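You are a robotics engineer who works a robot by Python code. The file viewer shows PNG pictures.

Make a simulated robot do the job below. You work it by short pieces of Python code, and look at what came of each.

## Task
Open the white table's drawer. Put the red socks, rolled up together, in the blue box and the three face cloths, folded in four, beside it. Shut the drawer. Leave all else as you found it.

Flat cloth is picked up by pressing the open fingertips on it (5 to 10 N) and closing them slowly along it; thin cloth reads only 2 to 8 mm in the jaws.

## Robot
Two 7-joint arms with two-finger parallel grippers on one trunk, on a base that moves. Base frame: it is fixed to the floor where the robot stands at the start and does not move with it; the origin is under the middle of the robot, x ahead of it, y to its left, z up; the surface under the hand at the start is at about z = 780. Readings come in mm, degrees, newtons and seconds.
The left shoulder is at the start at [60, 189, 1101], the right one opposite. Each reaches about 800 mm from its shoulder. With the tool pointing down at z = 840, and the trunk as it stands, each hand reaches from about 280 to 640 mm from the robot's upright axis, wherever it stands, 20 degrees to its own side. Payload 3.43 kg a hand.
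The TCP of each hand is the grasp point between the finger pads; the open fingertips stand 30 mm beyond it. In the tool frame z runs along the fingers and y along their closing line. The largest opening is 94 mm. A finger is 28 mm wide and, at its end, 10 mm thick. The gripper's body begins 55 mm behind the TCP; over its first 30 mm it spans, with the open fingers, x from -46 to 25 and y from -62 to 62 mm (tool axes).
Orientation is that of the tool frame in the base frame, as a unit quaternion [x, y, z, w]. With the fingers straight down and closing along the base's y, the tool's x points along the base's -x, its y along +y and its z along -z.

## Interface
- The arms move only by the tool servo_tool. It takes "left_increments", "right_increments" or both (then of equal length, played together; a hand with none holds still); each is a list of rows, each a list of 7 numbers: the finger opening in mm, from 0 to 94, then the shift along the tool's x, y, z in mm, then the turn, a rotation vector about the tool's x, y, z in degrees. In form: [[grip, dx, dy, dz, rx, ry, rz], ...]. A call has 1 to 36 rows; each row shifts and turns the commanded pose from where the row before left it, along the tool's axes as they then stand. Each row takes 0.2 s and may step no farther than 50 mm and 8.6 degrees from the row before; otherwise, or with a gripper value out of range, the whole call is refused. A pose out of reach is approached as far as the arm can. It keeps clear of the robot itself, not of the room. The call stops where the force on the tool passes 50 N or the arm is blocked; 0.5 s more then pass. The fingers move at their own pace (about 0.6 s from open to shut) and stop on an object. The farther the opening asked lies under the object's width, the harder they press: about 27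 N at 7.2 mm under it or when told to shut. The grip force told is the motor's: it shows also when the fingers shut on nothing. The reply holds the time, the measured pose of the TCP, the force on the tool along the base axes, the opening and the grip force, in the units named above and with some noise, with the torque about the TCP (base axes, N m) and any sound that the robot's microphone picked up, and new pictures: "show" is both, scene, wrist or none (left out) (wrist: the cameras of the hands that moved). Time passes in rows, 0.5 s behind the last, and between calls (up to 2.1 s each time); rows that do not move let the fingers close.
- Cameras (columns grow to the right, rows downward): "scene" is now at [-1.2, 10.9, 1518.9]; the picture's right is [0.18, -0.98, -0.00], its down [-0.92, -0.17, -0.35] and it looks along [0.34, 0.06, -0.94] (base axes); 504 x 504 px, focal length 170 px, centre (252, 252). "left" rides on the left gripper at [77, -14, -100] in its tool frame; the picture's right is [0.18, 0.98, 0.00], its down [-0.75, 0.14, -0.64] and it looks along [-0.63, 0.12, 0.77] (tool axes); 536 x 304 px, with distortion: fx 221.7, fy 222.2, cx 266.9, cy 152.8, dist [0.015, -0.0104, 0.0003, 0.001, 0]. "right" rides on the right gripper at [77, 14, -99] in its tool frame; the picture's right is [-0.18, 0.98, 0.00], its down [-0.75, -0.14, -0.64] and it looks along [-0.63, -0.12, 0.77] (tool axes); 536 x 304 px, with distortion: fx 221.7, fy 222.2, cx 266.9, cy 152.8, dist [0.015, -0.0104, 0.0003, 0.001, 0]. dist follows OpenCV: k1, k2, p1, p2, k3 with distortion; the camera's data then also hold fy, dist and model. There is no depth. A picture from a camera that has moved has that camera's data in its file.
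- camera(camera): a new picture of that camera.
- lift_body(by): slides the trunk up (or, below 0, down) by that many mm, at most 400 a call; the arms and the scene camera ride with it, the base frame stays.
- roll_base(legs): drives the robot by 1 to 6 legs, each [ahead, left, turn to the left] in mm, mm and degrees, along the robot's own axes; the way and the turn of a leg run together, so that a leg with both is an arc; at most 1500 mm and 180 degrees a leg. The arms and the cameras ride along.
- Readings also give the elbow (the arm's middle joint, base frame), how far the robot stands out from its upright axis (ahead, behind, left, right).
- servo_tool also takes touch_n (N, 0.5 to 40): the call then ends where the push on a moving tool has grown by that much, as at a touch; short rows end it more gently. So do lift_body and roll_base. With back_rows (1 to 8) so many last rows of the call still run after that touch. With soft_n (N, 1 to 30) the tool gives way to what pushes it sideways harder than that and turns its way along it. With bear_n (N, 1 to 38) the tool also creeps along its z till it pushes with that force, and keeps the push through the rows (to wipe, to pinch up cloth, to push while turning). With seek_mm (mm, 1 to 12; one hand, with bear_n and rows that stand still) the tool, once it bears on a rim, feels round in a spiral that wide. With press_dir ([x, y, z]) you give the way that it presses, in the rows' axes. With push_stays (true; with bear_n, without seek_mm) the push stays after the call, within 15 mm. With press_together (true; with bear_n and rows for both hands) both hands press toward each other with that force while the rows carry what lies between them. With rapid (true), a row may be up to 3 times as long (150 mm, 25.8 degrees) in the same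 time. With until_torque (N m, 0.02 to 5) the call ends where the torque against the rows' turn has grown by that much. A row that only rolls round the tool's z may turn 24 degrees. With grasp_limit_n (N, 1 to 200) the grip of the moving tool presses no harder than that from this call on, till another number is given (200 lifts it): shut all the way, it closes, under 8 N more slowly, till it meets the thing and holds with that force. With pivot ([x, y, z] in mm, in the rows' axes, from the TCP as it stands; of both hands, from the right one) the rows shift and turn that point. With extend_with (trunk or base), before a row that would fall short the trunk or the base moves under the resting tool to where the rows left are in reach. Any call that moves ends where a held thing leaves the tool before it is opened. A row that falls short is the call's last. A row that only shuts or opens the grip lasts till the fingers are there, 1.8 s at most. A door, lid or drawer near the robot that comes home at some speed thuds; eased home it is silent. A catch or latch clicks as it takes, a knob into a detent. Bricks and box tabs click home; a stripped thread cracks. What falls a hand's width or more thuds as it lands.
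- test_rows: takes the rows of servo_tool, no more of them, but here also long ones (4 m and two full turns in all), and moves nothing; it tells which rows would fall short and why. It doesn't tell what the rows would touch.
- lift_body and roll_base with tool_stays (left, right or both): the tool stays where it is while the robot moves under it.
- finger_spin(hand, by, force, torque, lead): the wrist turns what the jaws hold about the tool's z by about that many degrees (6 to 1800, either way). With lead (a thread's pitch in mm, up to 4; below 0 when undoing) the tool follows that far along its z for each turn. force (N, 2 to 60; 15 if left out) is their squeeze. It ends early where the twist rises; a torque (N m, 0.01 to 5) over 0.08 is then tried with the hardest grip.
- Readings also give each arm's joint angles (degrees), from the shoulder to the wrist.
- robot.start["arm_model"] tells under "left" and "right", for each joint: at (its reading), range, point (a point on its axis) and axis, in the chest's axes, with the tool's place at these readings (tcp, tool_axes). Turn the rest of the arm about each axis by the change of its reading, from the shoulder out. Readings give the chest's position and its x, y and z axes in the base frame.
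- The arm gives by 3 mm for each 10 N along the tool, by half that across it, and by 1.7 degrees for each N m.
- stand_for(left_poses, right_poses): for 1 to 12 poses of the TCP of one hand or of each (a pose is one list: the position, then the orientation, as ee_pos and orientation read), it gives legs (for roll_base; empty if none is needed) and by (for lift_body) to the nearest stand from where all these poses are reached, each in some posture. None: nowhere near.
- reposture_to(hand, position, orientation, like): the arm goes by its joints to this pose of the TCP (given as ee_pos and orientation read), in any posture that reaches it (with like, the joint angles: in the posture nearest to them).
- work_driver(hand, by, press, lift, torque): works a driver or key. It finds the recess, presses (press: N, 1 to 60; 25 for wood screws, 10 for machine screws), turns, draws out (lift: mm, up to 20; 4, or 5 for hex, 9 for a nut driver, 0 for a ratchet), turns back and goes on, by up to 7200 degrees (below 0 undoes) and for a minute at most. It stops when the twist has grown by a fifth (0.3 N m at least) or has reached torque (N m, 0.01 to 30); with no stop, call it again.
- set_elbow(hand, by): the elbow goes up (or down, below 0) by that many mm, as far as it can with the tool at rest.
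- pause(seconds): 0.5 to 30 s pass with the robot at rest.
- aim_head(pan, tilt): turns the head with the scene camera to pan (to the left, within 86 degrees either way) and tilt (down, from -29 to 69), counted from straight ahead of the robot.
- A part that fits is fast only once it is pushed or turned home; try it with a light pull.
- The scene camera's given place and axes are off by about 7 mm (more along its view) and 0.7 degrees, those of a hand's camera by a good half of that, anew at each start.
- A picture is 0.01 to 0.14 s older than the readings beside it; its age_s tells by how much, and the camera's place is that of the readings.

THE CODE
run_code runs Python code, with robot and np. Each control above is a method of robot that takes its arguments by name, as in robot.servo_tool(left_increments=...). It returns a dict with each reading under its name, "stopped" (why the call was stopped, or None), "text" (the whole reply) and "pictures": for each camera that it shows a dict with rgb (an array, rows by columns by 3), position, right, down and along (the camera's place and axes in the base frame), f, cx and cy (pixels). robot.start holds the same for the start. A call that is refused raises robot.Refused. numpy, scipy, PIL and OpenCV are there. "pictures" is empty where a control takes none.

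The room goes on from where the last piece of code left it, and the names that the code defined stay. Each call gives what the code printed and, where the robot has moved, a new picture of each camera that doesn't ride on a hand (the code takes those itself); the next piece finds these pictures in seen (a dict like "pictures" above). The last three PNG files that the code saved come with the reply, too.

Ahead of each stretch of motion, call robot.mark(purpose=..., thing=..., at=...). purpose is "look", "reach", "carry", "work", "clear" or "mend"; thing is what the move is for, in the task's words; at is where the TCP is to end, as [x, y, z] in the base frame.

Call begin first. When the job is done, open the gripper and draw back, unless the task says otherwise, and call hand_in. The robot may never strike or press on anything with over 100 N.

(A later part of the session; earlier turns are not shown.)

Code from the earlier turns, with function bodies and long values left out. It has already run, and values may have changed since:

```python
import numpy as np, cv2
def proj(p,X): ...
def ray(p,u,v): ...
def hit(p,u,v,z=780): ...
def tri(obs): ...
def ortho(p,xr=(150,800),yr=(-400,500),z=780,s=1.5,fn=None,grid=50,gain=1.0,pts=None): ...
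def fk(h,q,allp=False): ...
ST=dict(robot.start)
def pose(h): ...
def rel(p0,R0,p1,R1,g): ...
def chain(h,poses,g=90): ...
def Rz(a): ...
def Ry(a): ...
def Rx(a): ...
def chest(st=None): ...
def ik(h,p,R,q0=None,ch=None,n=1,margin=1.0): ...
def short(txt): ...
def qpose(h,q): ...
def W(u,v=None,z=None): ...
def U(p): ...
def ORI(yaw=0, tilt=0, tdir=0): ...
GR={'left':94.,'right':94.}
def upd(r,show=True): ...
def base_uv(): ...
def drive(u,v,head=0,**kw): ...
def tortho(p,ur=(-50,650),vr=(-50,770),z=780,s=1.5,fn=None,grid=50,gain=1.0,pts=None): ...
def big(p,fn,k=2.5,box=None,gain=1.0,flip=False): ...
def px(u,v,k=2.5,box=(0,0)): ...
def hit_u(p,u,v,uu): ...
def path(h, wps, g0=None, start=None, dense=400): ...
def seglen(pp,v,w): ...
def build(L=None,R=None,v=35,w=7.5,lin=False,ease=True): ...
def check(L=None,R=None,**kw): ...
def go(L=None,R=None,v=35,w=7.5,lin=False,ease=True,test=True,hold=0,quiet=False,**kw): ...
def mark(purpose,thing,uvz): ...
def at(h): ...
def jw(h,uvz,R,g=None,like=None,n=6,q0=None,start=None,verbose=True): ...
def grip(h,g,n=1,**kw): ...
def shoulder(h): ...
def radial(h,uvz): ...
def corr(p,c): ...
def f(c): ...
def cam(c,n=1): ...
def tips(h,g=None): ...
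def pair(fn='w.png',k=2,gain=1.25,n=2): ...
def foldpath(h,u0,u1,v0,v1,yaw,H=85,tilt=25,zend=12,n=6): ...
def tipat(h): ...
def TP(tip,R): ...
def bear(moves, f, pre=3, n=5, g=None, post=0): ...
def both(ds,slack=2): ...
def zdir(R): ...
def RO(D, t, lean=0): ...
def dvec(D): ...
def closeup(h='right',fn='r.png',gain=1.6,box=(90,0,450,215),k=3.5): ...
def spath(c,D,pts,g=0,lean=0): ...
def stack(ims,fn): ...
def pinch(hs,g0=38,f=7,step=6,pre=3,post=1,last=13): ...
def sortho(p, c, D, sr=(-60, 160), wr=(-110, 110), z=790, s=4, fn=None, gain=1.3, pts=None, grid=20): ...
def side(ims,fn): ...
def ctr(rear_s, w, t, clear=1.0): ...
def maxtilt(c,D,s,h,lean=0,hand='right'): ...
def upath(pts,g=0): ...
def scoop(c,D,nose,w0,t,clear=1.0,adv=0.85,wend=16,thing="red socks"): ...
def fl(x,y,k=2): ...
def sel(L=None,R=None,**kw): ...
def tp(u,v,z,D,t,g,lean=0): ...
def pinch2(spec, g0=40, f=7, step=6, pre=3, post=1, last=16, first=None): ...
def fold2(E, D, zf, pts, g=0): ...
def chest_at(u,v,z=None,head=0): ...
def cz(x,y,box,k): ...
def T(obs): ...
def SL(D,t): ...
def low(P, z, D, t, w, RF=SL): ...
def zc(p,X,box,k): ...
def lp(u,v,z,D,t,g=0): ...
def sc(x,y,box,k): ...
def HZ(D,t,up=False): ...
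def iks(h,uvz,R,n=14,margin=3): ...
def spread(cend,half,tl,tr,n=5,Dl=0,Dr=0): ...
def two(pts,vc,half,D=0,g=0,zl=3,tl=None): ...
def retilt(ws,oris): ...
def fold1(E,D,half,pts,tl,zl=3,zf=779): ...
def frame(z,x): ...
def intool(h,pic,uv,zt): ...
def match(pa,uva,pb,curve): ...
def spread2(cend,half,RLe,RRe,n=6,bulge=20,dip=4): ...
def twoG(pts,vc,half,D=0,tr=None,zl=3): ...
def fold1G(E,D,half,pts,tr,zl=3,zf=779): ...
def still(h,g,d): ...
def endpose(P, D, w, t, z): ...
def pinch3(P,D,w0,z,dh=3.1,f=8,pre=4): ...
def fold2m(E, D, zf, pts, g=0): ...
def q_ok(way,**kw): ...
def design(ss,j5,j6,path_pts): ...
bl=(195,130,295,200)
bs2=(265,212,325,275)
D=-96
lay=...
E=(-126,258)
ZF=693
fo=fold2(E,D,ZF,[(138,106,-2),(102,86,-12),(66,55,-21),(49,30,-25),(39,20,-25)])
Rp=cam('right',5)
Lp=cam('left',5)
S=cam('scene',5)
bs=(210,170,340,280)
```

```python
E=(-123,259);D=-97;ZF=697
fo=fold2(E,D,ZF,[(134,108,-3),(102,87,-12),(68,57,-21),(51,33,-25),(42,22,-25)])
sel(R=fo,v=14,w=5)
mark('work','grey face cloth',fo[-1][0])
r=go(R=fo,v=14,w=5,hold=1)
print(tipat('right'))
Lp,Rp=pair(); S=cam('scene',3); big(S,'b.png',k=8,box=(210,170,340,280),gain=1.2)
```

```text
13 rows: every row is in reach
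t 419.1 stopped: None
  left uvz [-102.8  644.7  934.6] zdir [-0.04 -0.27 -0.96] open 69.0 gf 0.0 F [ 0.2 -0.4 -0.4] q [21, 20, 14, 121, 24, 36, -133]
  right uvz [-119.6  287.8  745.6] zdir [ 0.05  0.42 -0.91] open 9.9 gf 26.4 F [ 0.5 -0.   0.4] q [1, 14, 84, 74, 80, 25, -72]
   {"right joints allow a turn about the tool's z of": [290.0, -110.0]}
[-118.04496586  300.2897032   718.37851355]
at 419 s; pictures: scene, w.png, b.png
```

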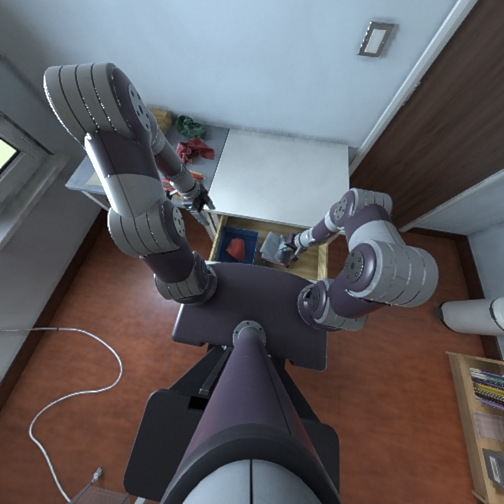

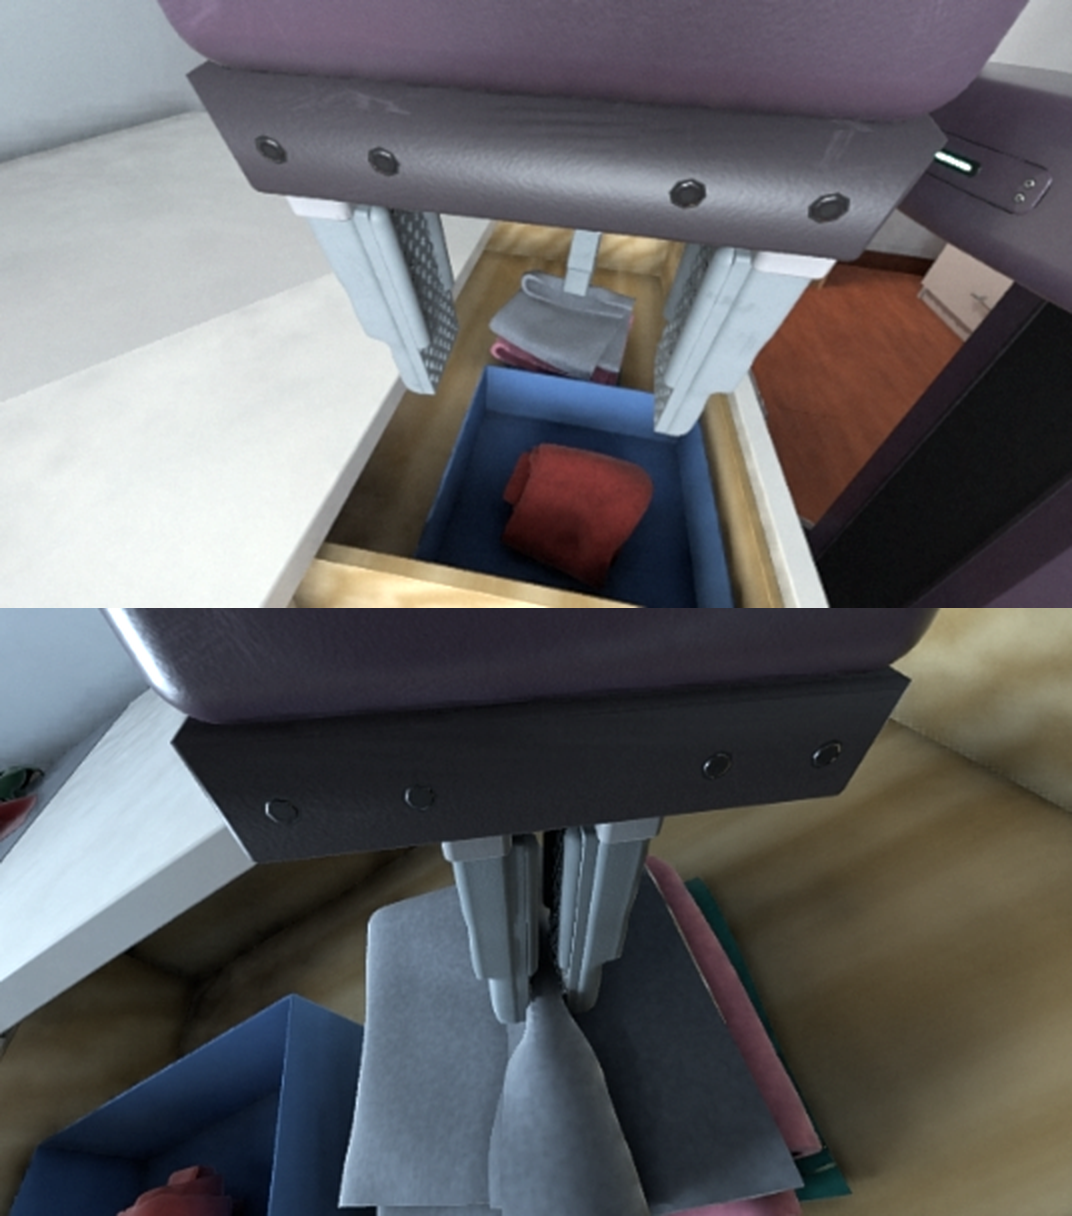

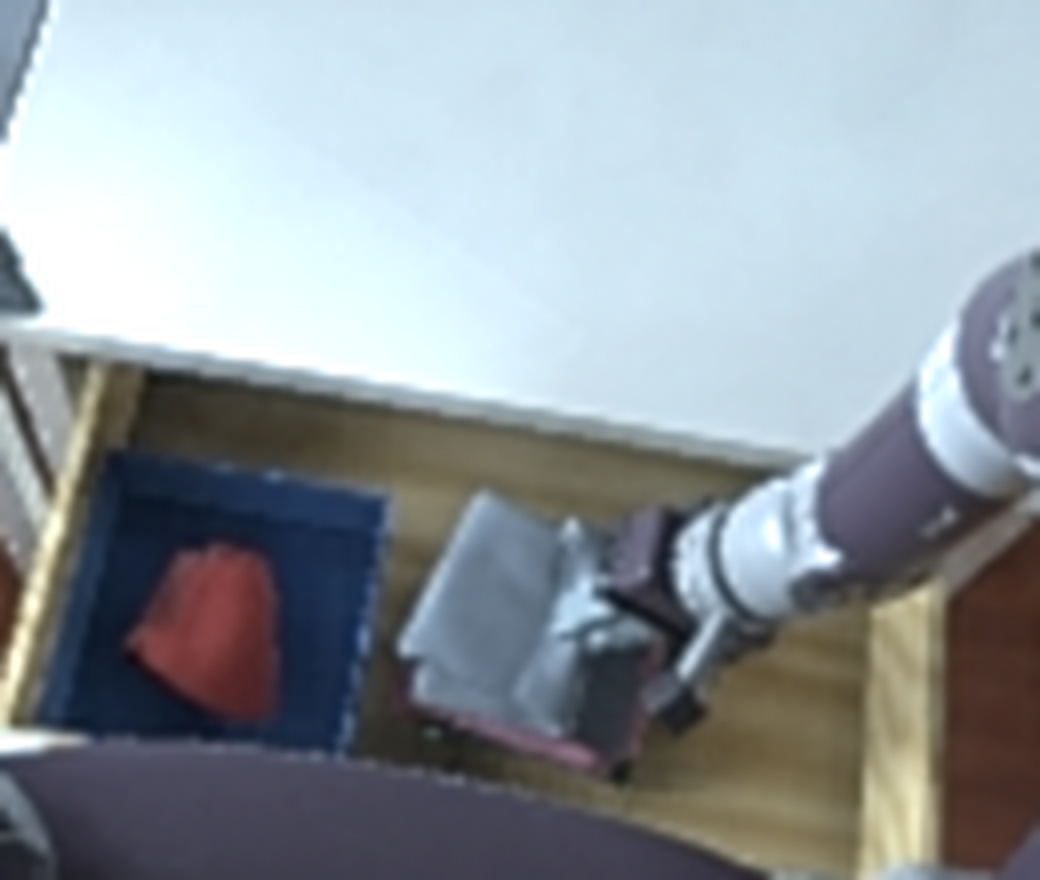

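```python
Rp2=cam('right',5)
for nm,a_,b_ in (('near',(833,1192-608),(802,1186-608)),):
    print(nm,T([(Rp,*fl(*a_)),(Rp2,*fl(*b_))]))
print('far',T([(Rp,*fl(731,962-608)),(Rp2,*fl(648,868-608))]))
tortho(Rp2,ur=(-220,-10),vr=(200,440),z=704,s=4,fn='c.png',grid=20,gain=1.8)
print(U(Rp2['position']))
```

```text
near (array([-199.7,  269.8,  841.3]), [[-10119.0, 1.5], [-10134.5, -1.5]])
far (array([-199.7,  269.8,  841.3]), [[-10170.0, 13.5], [-10211.5, -33.5]])
[-199.70319601  269.7723735   841.3       ]
at 419 s; pictures: c.png
```

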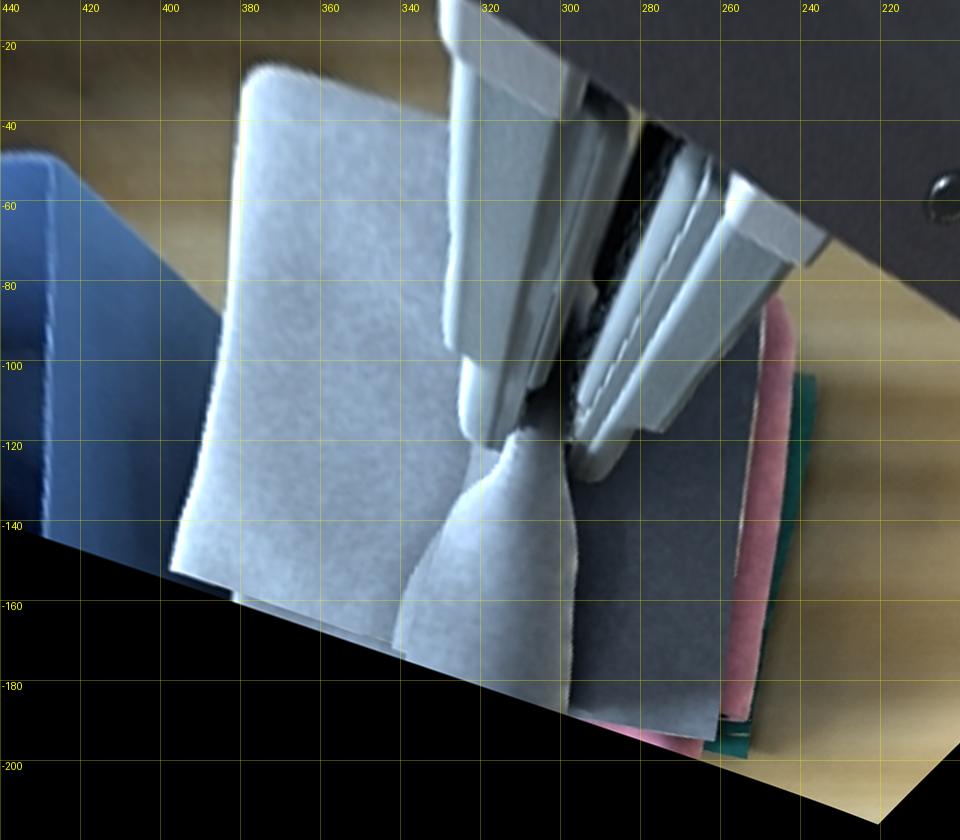

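```python
mark('clear','grey face cloth',at('right'))
r=upd(robot.servo_tool(right_increments=still('right',21,[0,-2,2]))); GR['right']=21
Lp,Rp=pair()
```

```text
t 419.8 stopped: None
  left uvz [-102.8  644.7  934.6] zdir [-0.04 -0.27 -0.96] open 69.0 gf 0.1 F [ 0.1 -0.4 -0.3] q [21, 20, 14, 121, 24, 36, -133]
  right uvz [-119.4  286.   748. ] zdir [ 0.05  0.42 -0.91] open 20.7 gf 0.1 F [ 0.3 -0.4  0. ] q [1, 14, 84, 75, 79, 25, -72]
   {"right joints allow a turn about the tool's z of": [290.0, -110.0]}
at 420 s; pictures: scene, w.png
```

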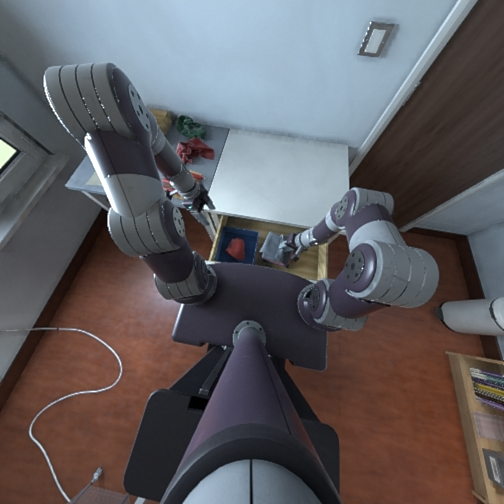

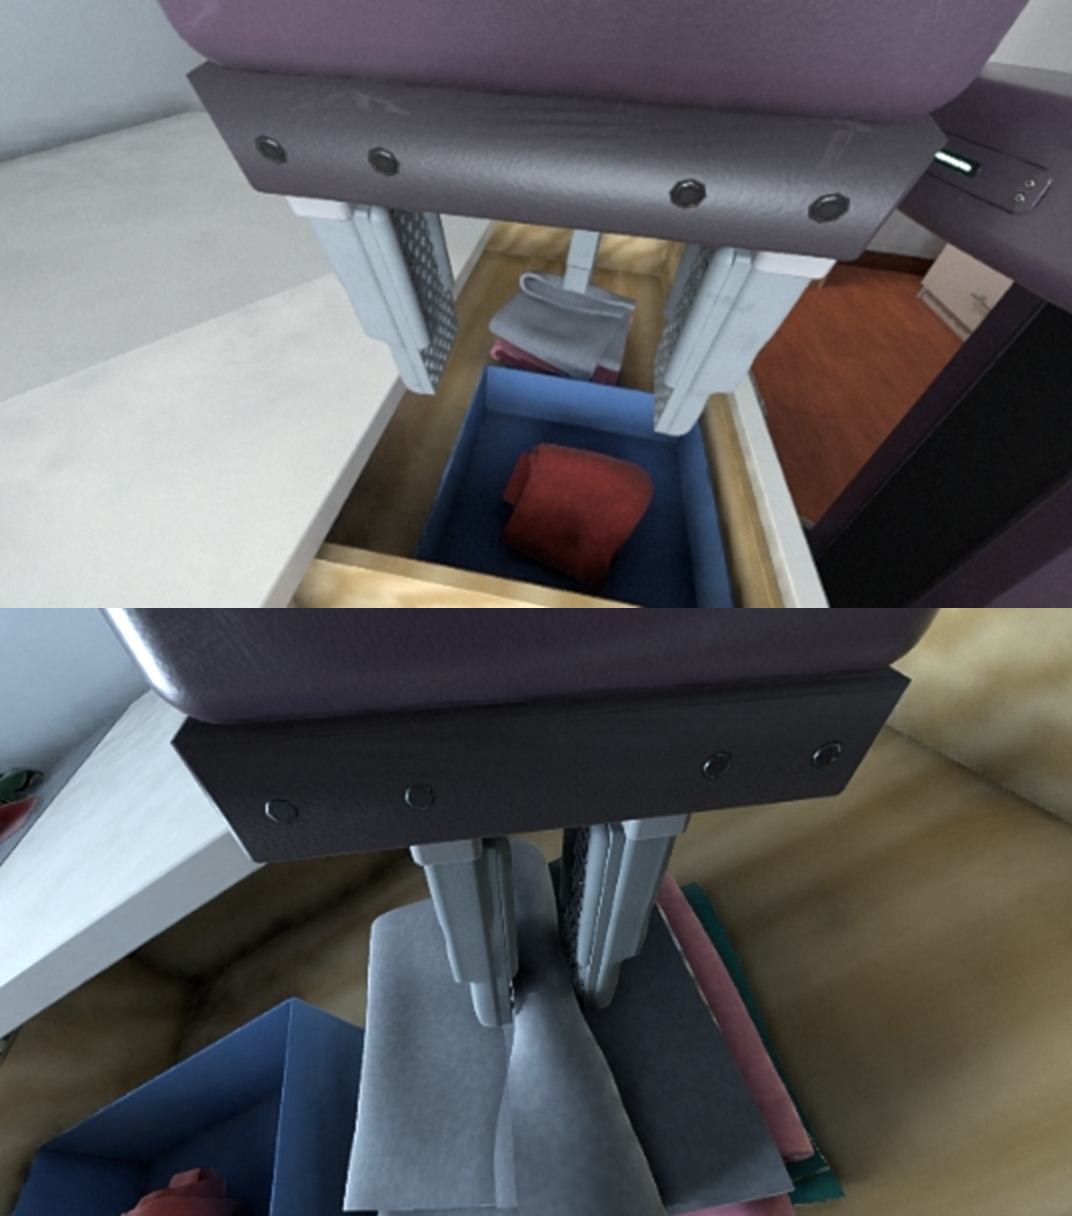

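```python
rl=fold2(E,D,ZF,[(20,28,-19,48),(3,42,-12,58),(0,82,-6,58)])
mark('clear','grey face cloth',rl[-1][0])
r=go(R=rl,v=13,w=4,hold=1)
Lp,Rp=pair(); S=cam('scene',3); big(S,'b.png',k=8,box=(210,170,340,280),gain=1.2)
```

```text
t 422.2 stopped: None
  left uvz [-102.8  644.7  934.7] zdir [-0.04 -0.27 -0.96] open 69.0 gf 0.1 F [ 0.3 -0.2 -0.3] q [21, 20, 14, 121, 24, 36, -133]
  right uvz [-123.8  255.4  808.5] zdir [ 0.02  0.11 -0.99] open 57.8 gf 0.2 F [ 0.2 -0.4  0. ] q [-6, 17, 51, 107, 62, 7, -49]
   {"right joints allow a turn about the tool's z of": [300.0, -170.0]}
at 422 s; pictures: scene, w.png, b.png
```

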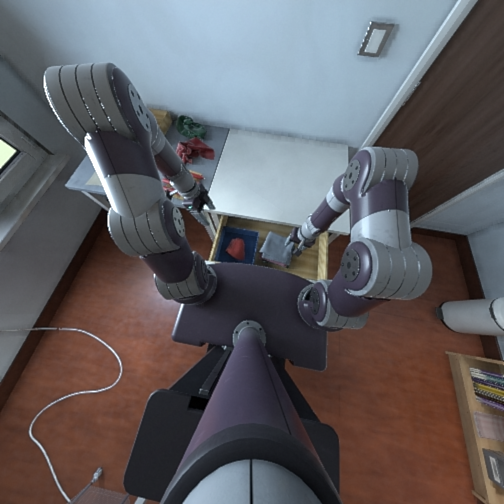

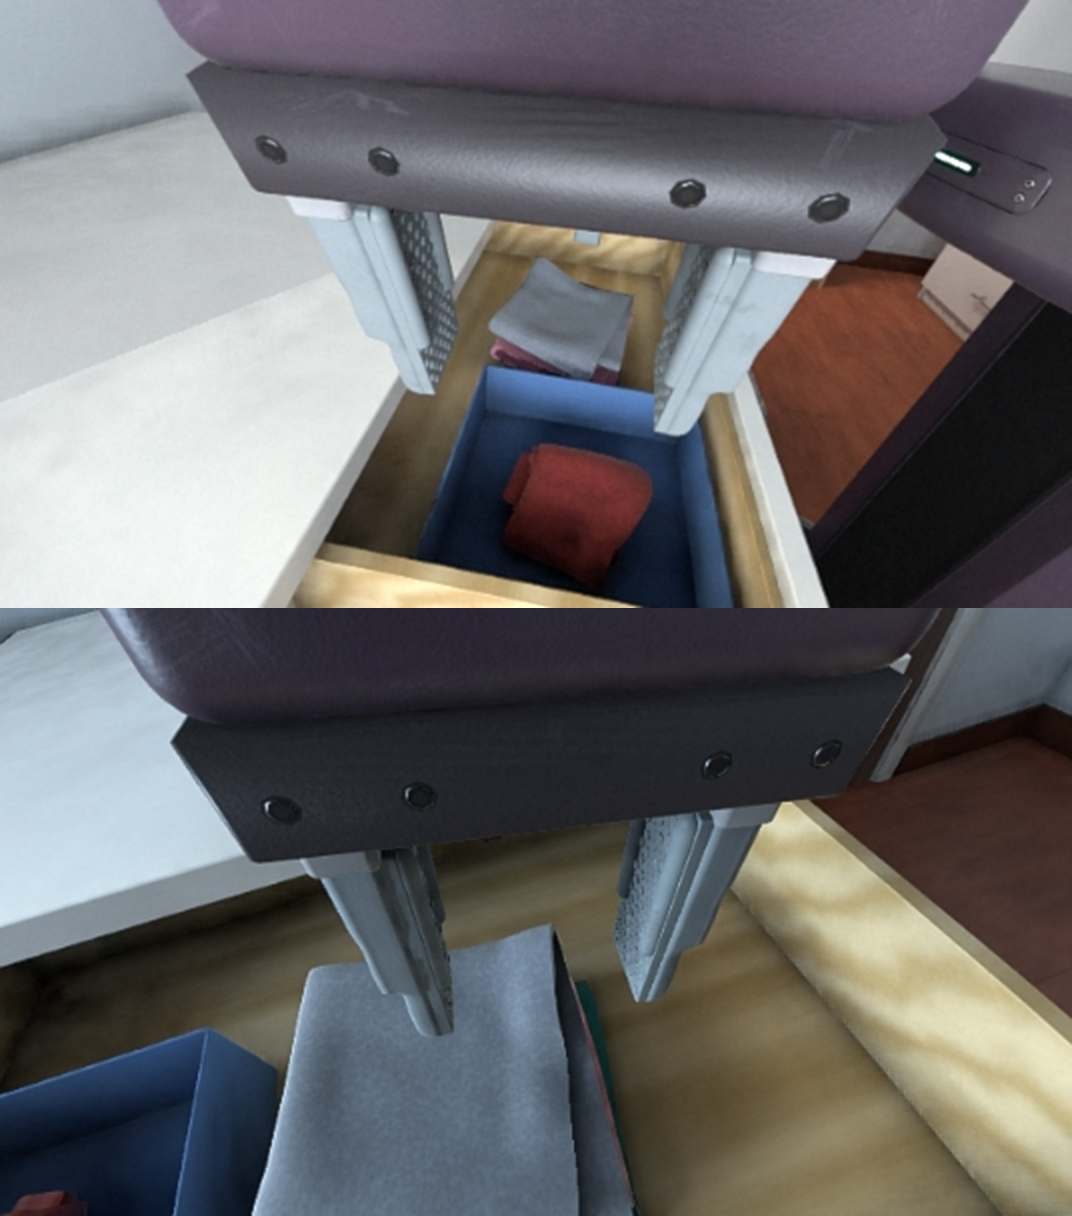

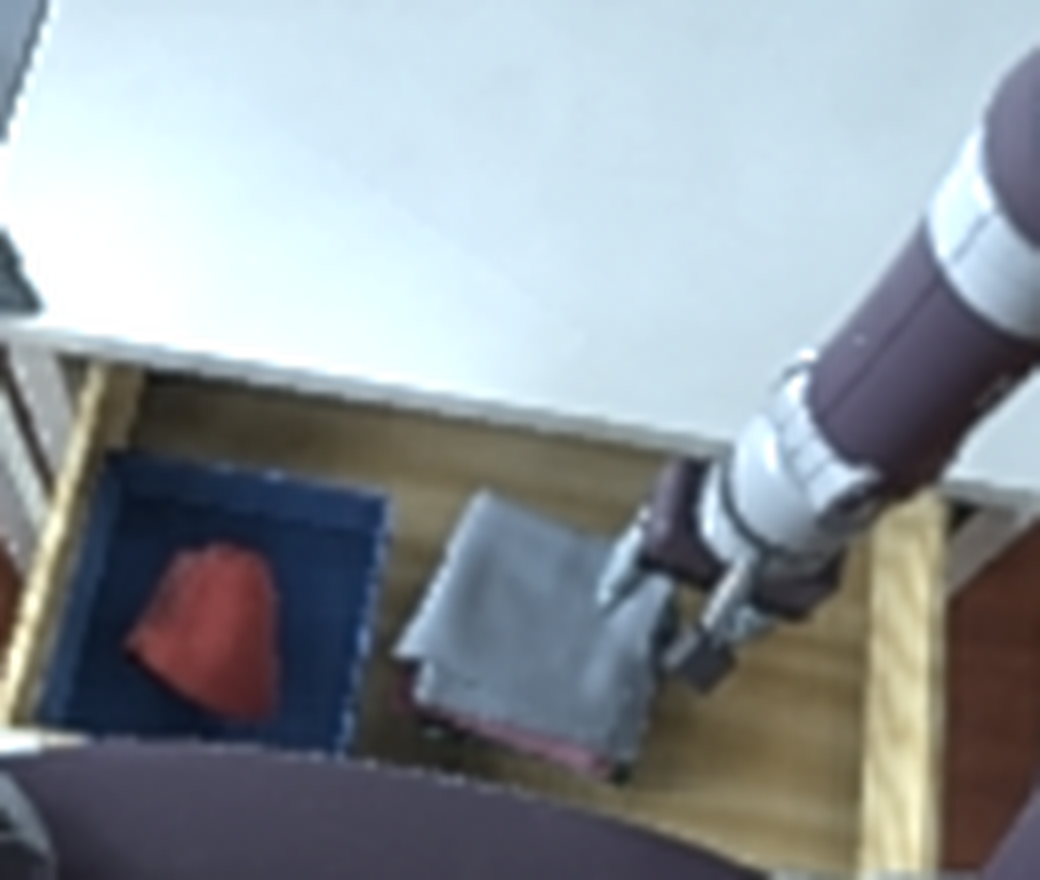

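```python
Rp3=cam('right',5);Lp=cam('left',5);S=cam('scene',5)
bl=(205,105,305,185)
big(Lp,'a.png',k=9,box=bl,gain=1.3,flip=True)
br=(200,0,420,160)
big(Rp3,'r.png',k=5,box=br,gain=1.8,flip=True)
tortho(Rp3,ur=(-220,-10),vr=(200,440),z=715,s=4,fn='c.png',grid=20,gain=1.8)
print('far right',T([(Lp,*fl(543,259)),(Rp3,*fl(552,926-608))]))
print('far left',T([(Lp,*fl(491,321)),(Rp3,*fl(311,969-608))]))
```

```text
far right (array([-67.3, 240.1, 725.5]), [[0.1, 0.2], [-0.0, -0.6]])
far left (array([-30.7, 370.5, 711.2]), [[-0.4, -0.4], [0.0, 1.2]])
at 422 s; pictures: a.png, r.png, c.png
```

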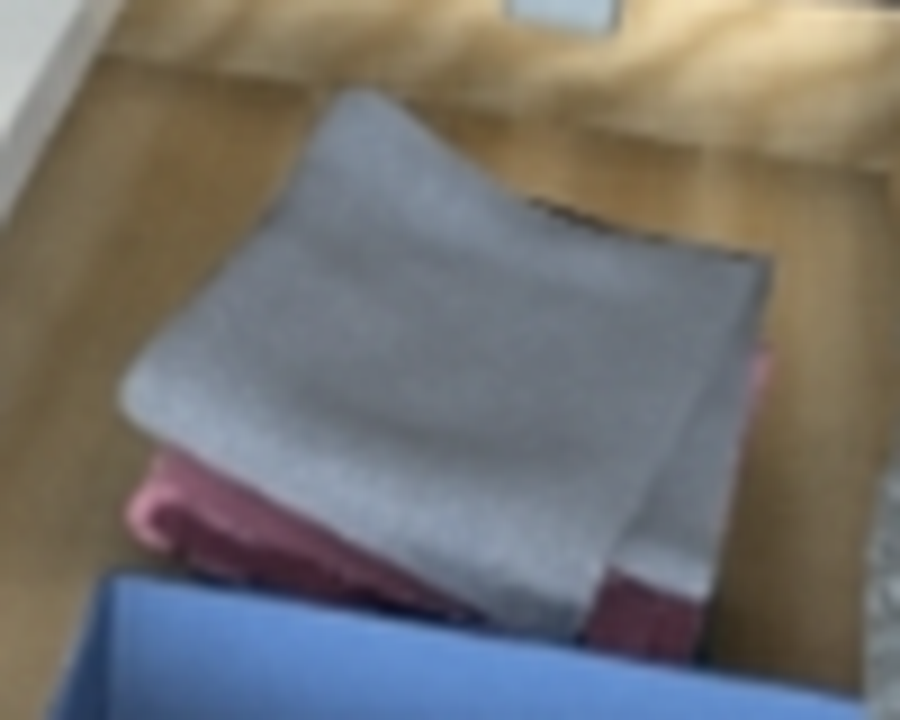

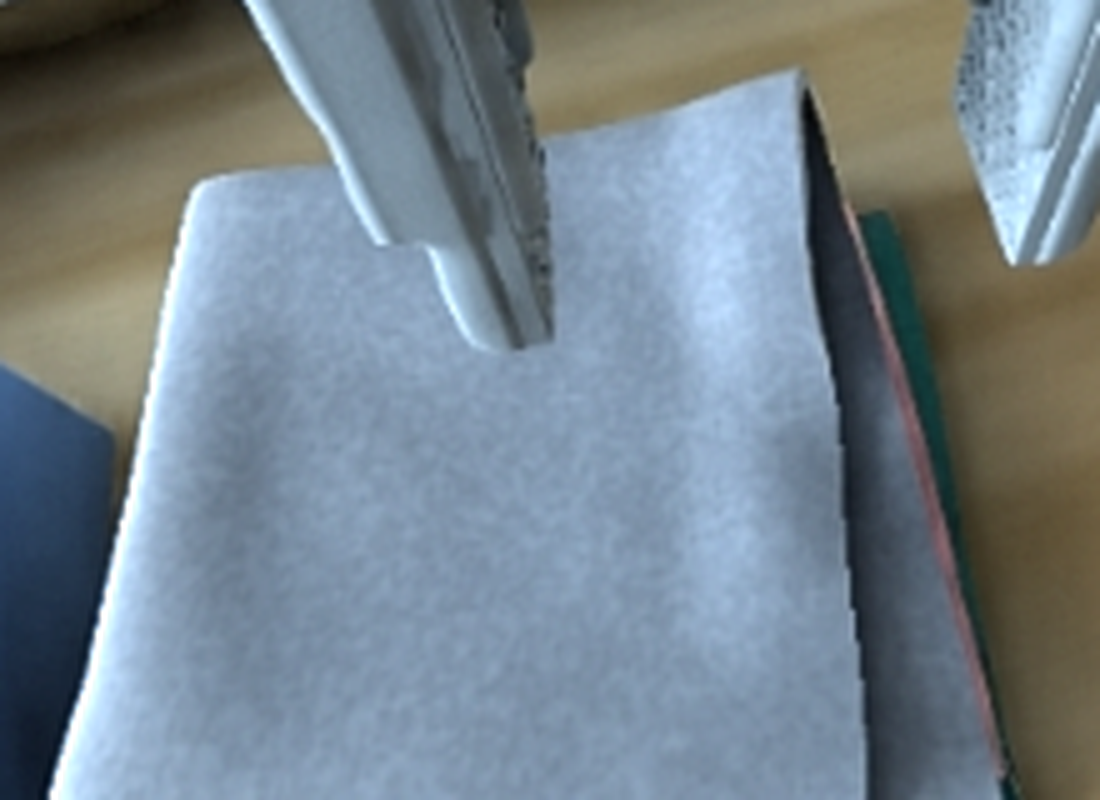

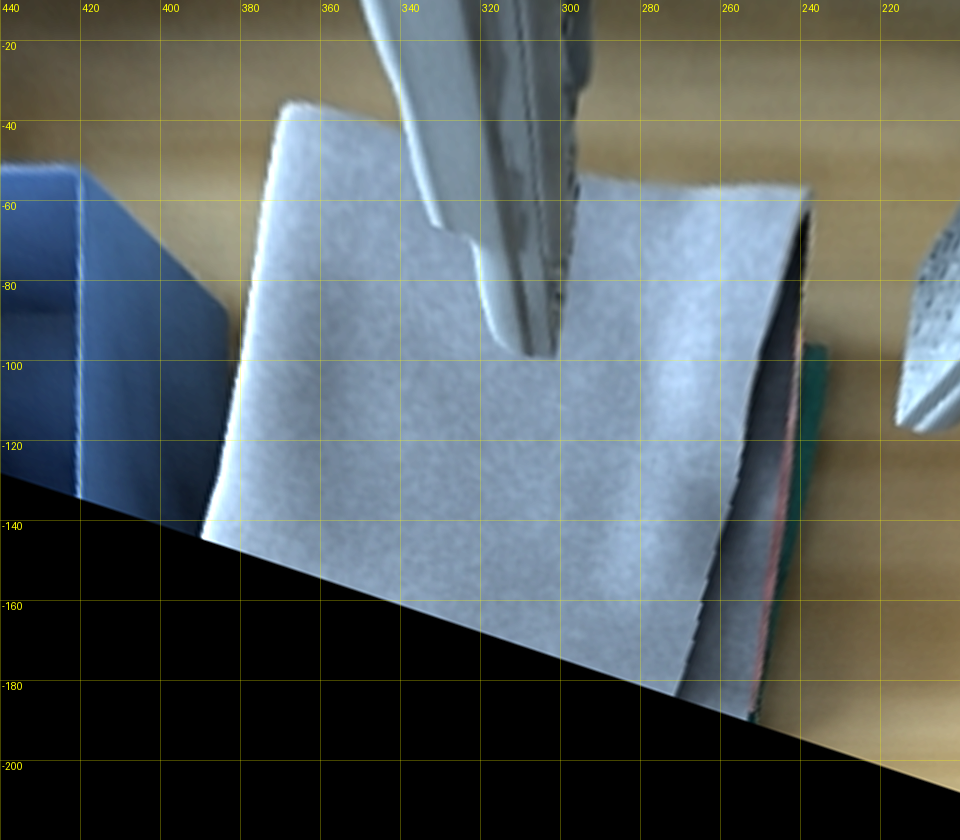

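```python
print('start base in table frame',U([0,0,0]),'now',base_uv(),'stands out',ST['stands out'])
S=cam('scene',3)
tortho(S,ur=(-1500,100),vr=(-600,1400),z=0,s=0.5,fn='c.png',grid=100,gain=1.5)
def shifted(way,du): return [(np.array(p)+[du,0,0],R,g) for p,R,g in way]
def pushpose(u,v,z,t,g=0):
    R=ORI(0,t,0); a=np.radians(t)   # u,z: leading corner of the fingertips
    return (TP([u-14*np.cos(a),v,z-14*np.sin(a)],R),R,g)
for back in (180,200,230):
  for t in (25,35):
    w=[pushpose(-290,240,745,t*0.6,20),pushpose(-282,235,712,t),pushpose(-140,235,712,t),pushpose(8,235,712,t)]
    print(back,t,q_ok(shifted(w,back),v=25))
```

```text
start base in table frame [-287.81167189  236.96084386    0.        ] now [-4.502e+02  3.954e+02  1.000e-01] stands out [410.0, 260.0, 380.0, 260.0]
180 25 (False, "17 rows: right hand would fall short: row 17 (row 17: the arm can't take that pose from this posture; short by 9.0 mm and 0.0 degrees; another posture of the arm reaches ")
180 35 (True, '18 rows: every row is in reach\n')
200 25 (False, "17 rows: right hand would fall short: row 16 (row 16: the arm can't take that pose from this posture; short by 19.0 mm and 0.0 degrees; another posture of the arm reaches")
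200 35 (True, '18 rows: every row is in reach\n')
230 25 (False, "17 rows: right hand would fall short: row 14, 16, 17 (row 14: the arm can't take that pose from this posture; short by 5.0 mm and 0.0 degrees; another posture of the arm ")
230 35 (True, '18 rows: every row is in reach\n')
at 422 s; pictures: scene, c.png
```

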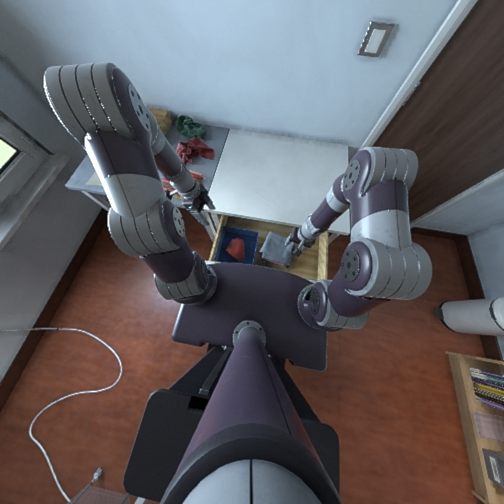

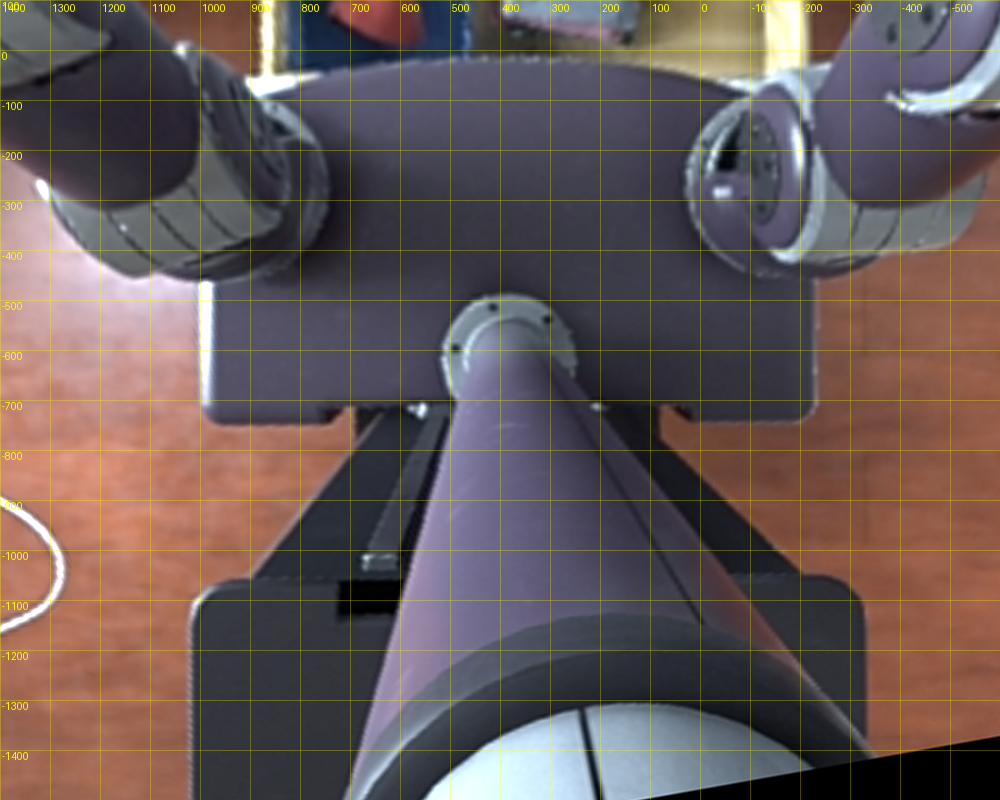

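```python
t=36
w=[pushpose(-288,242,748,t*0.55,20),pushpose(-281,235,712,t),pushpose(-140,235,712,t),pushpose(8,235,712,t)]
print(q_ok(shifted(w,172),v=25),q_ok(shifted(w,172),v=15))
mark('reach','drawer',at('right')+[-172,0,0])
r=drive(-622,395.4,0)
Lp,Rp=pair(); S=cam('scene',3); big(S,'b.png',k=7,box=(200,150,345,280),gain=1.1)
```

```text
(True, '18 rows: every row is in reach\n') (True, '27 rows: every row is in reach\n')
t 424.1 stopped: None
  left uvz [-275.9  643.5  935. ] zdir [-0.04 -0.27 -0.96] open 69.0 gf 0.0 F [ 0.2 -0.6 -0.2] q [21, 20, 14, 121, 24, 36, -133]
  right uvz [-297.1  254.3  809.7] zdir [ 0.02  0.1  -0.99] open 57.8 gf 0.1 F [ 0.1 -0.2  0.3] q [-6, 17, 50, 108, 62, 7, -48]
base [-6.254e+02  3.965e+02 -2.000e-01] stands [410.0, 260.0, 380.0, 260.0] chest z 1098.2
at 424 s; pictures: scene, w.png, b.png
```

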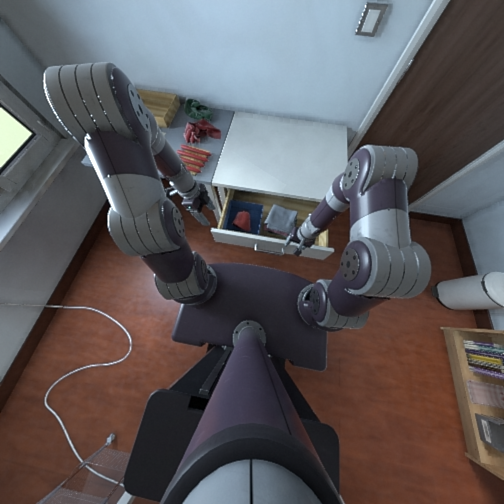

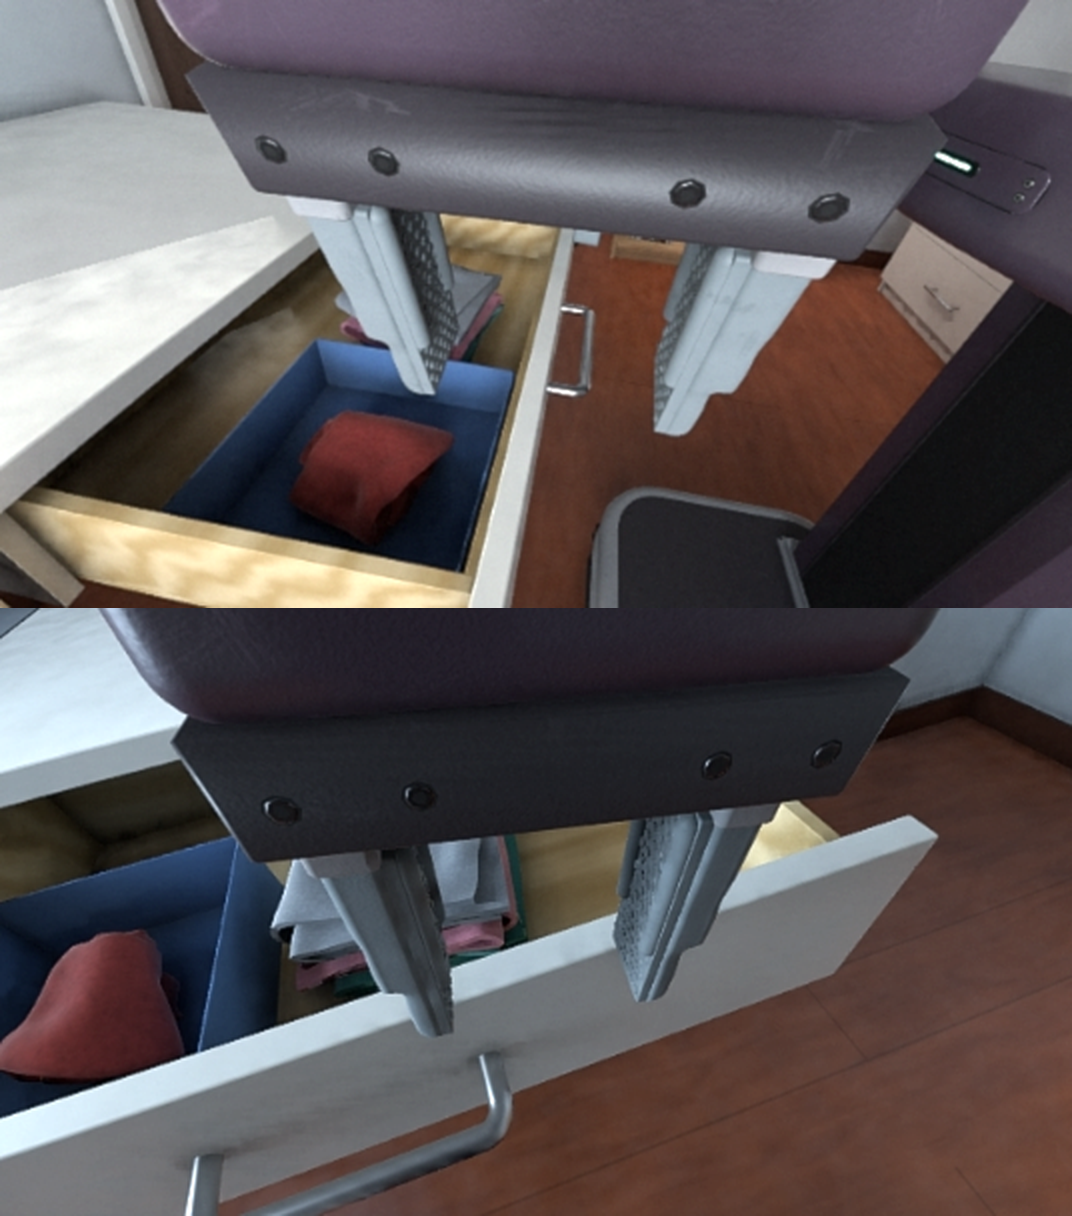

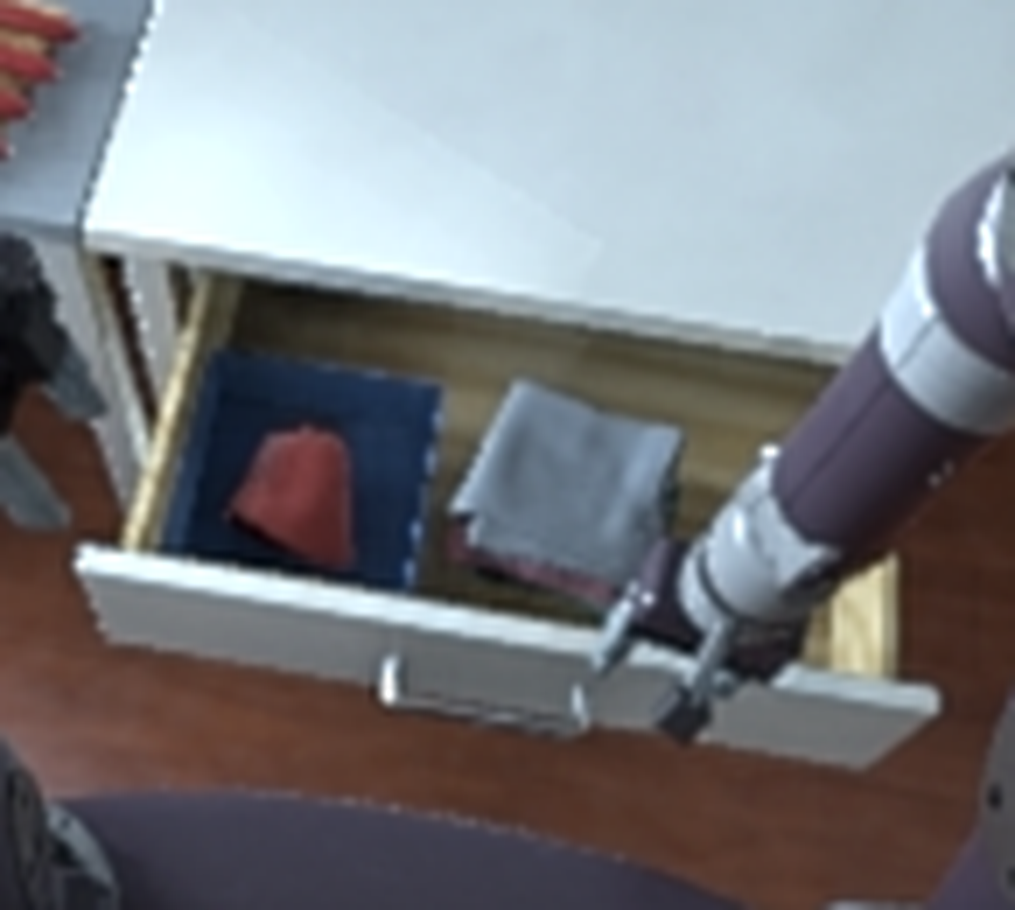

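```python
Rp=cam('right',5);Lp=cam('left',5)
big(Rp,'r.png',k=4.5,box=(255,50,536,200),gain=1.7,flip=True)
big(Lp,'a.png',k=6,box=(255,25,410,180),gain=1.4,flip=True)
print('panel top outer edge',[np.round(U(hit(Rp,*fl(x,y-608),748)),1).tolist() for x,y in ((937,838),(600,950),(100,1122))])
print('handle post',T([(Rp,*fl(487,1056-608)),(Lp,*fl(563,309))]))
```

```text
panel top outer edge [[-277.0, 55.1, 748.0], [-275.7, 226.5, 748.0], [-276.7, 427.5, 748.0]]
handle post (array([-277.4,  289.5,  687.6]), [[-0.0, -0.3], [0.1, 0.0]])
at 424 s; pictures: r.png, a.png
```

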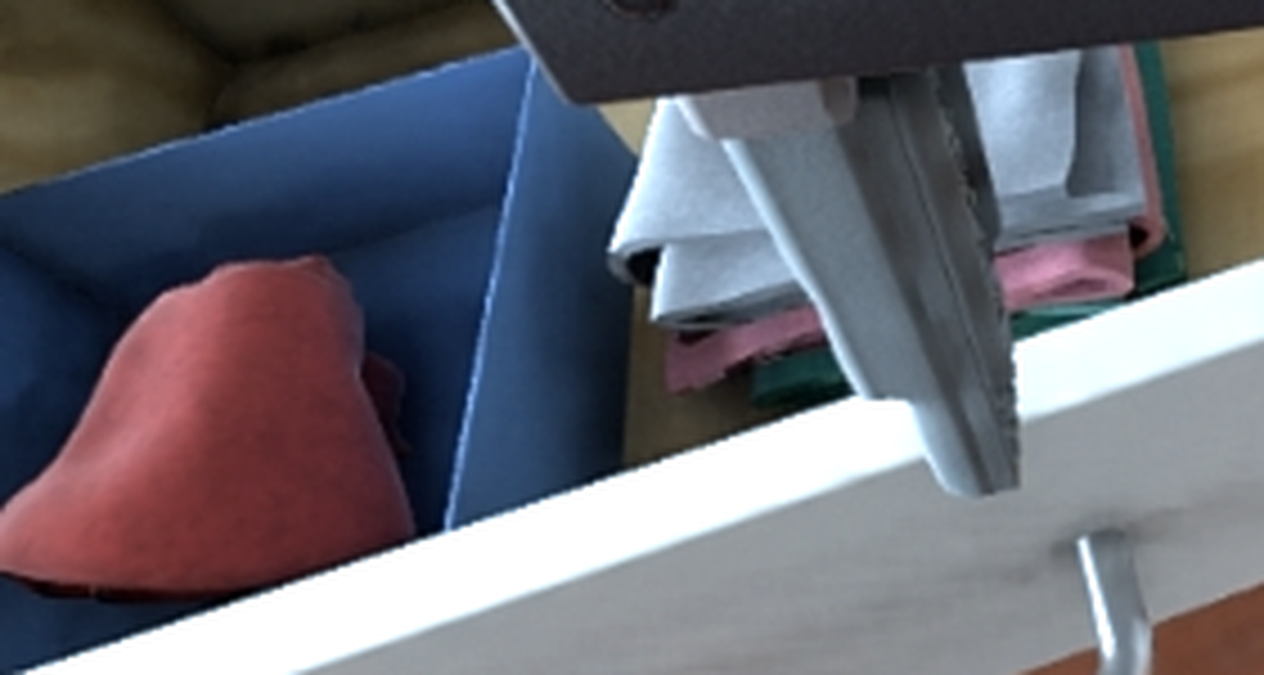

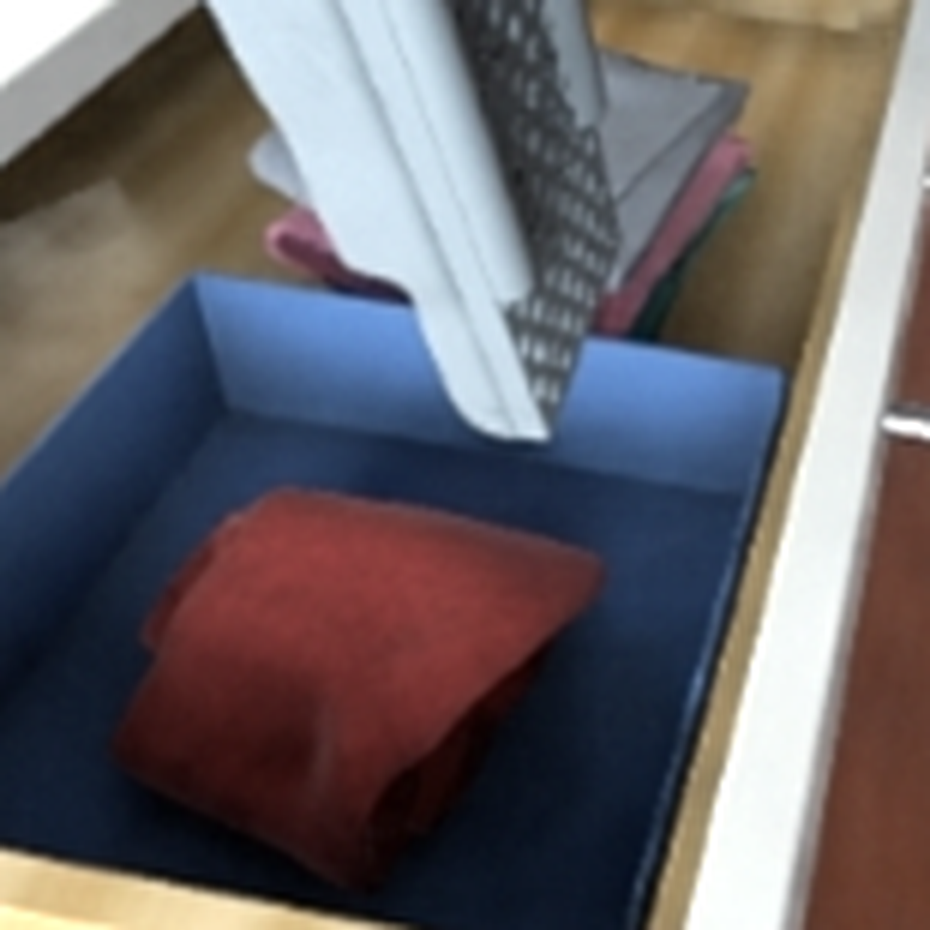

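```python
t=36
w1=[pushpose(-293,244,750,t*0.5,22),pushpose(-285,238,712,t,0)]
w2=[pushpose(-270,238,710,t),pushpose(-150,238,710,t),pushpose(-45,238,710,t)]
print(q_ok(w1+w2+[pushpose(10,238,710,t)],v=16))
mark('reach','drawer',w1[-1][0])
r=go(R=w1,v=22,w=6.5)
if not r['stopped']:
    mark('work','drawer',w2[-1][0])
    r=go(R=w2,v=14)
    print(r['text'][-400:])
Lp,Rp=pair(); S=cam('scene',3); big(S,'b.png',k=7,box=(200,150,345,280),gain=1.1)
```

```text
(True, '25 rows: every row is in reach\n')
t 426.8 stopped: None
  left uvz [-274.8  643.6  934.6] zdir [-0.04 -0.27 -0.96] open 69.0 gf 0.2 F [ 0.  -0.3 -0.1] q [21, 21, 10, 123, 24, 36, -133]
  right uvz [-313.5  238.7  727.5] zdir [ 0.59  0.   -0.81] open 0.0 gf 21.0 F [ 0.7 -0.9 -0.6] q [-14, 15, 95, 87, 10, -52, 5]
   {"right joints allow a turn about the tool's z of": [160.0, -180.0]}
t 430.9 stopped: None
  left uvz [-274.9  643.8  934.6] zdir [-0.04 -0.27 -0.96] open 69.0 gf 0.0 F [ 0.2  0.  -0.2] q [21, 22, 10, 123, 24, 36, -133]
  right uvz [-80.1 237.3 722.9] zdir [ 0.57 -0.   -0.82] open 0.0 gf 21.3 F [-10.9   0.9  -2.1] q [-5, 45, 58, 61, 10, -19, -5]
   {"right joints allow a turn about the tool's z of": [240.0, -170.0]}
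8.9, -5.3]
right_elbow: [-20.0, -5.9, 1142.1]
right joints allow a turn about the tool's z of: [240.0, -170.0]
trunk travel left (down, up): [-671.0, 319.0]
robot x, y, heading: [-306.9, 212.9, -9.6]
stands out: [580.0, 260.0, 380.0, 260.0]
chest position: [-305.3, 211.4, 1097.9]
chest axes: [[0.9862, -0.1655, -0.0007], [0.1655, 0.9862, -0.0006], [0.0007, 0.0005, 1.0]]
head pan, tilt: [10.6, 69.5]
at 431 s; pictures: scene, w.png, b.png
```

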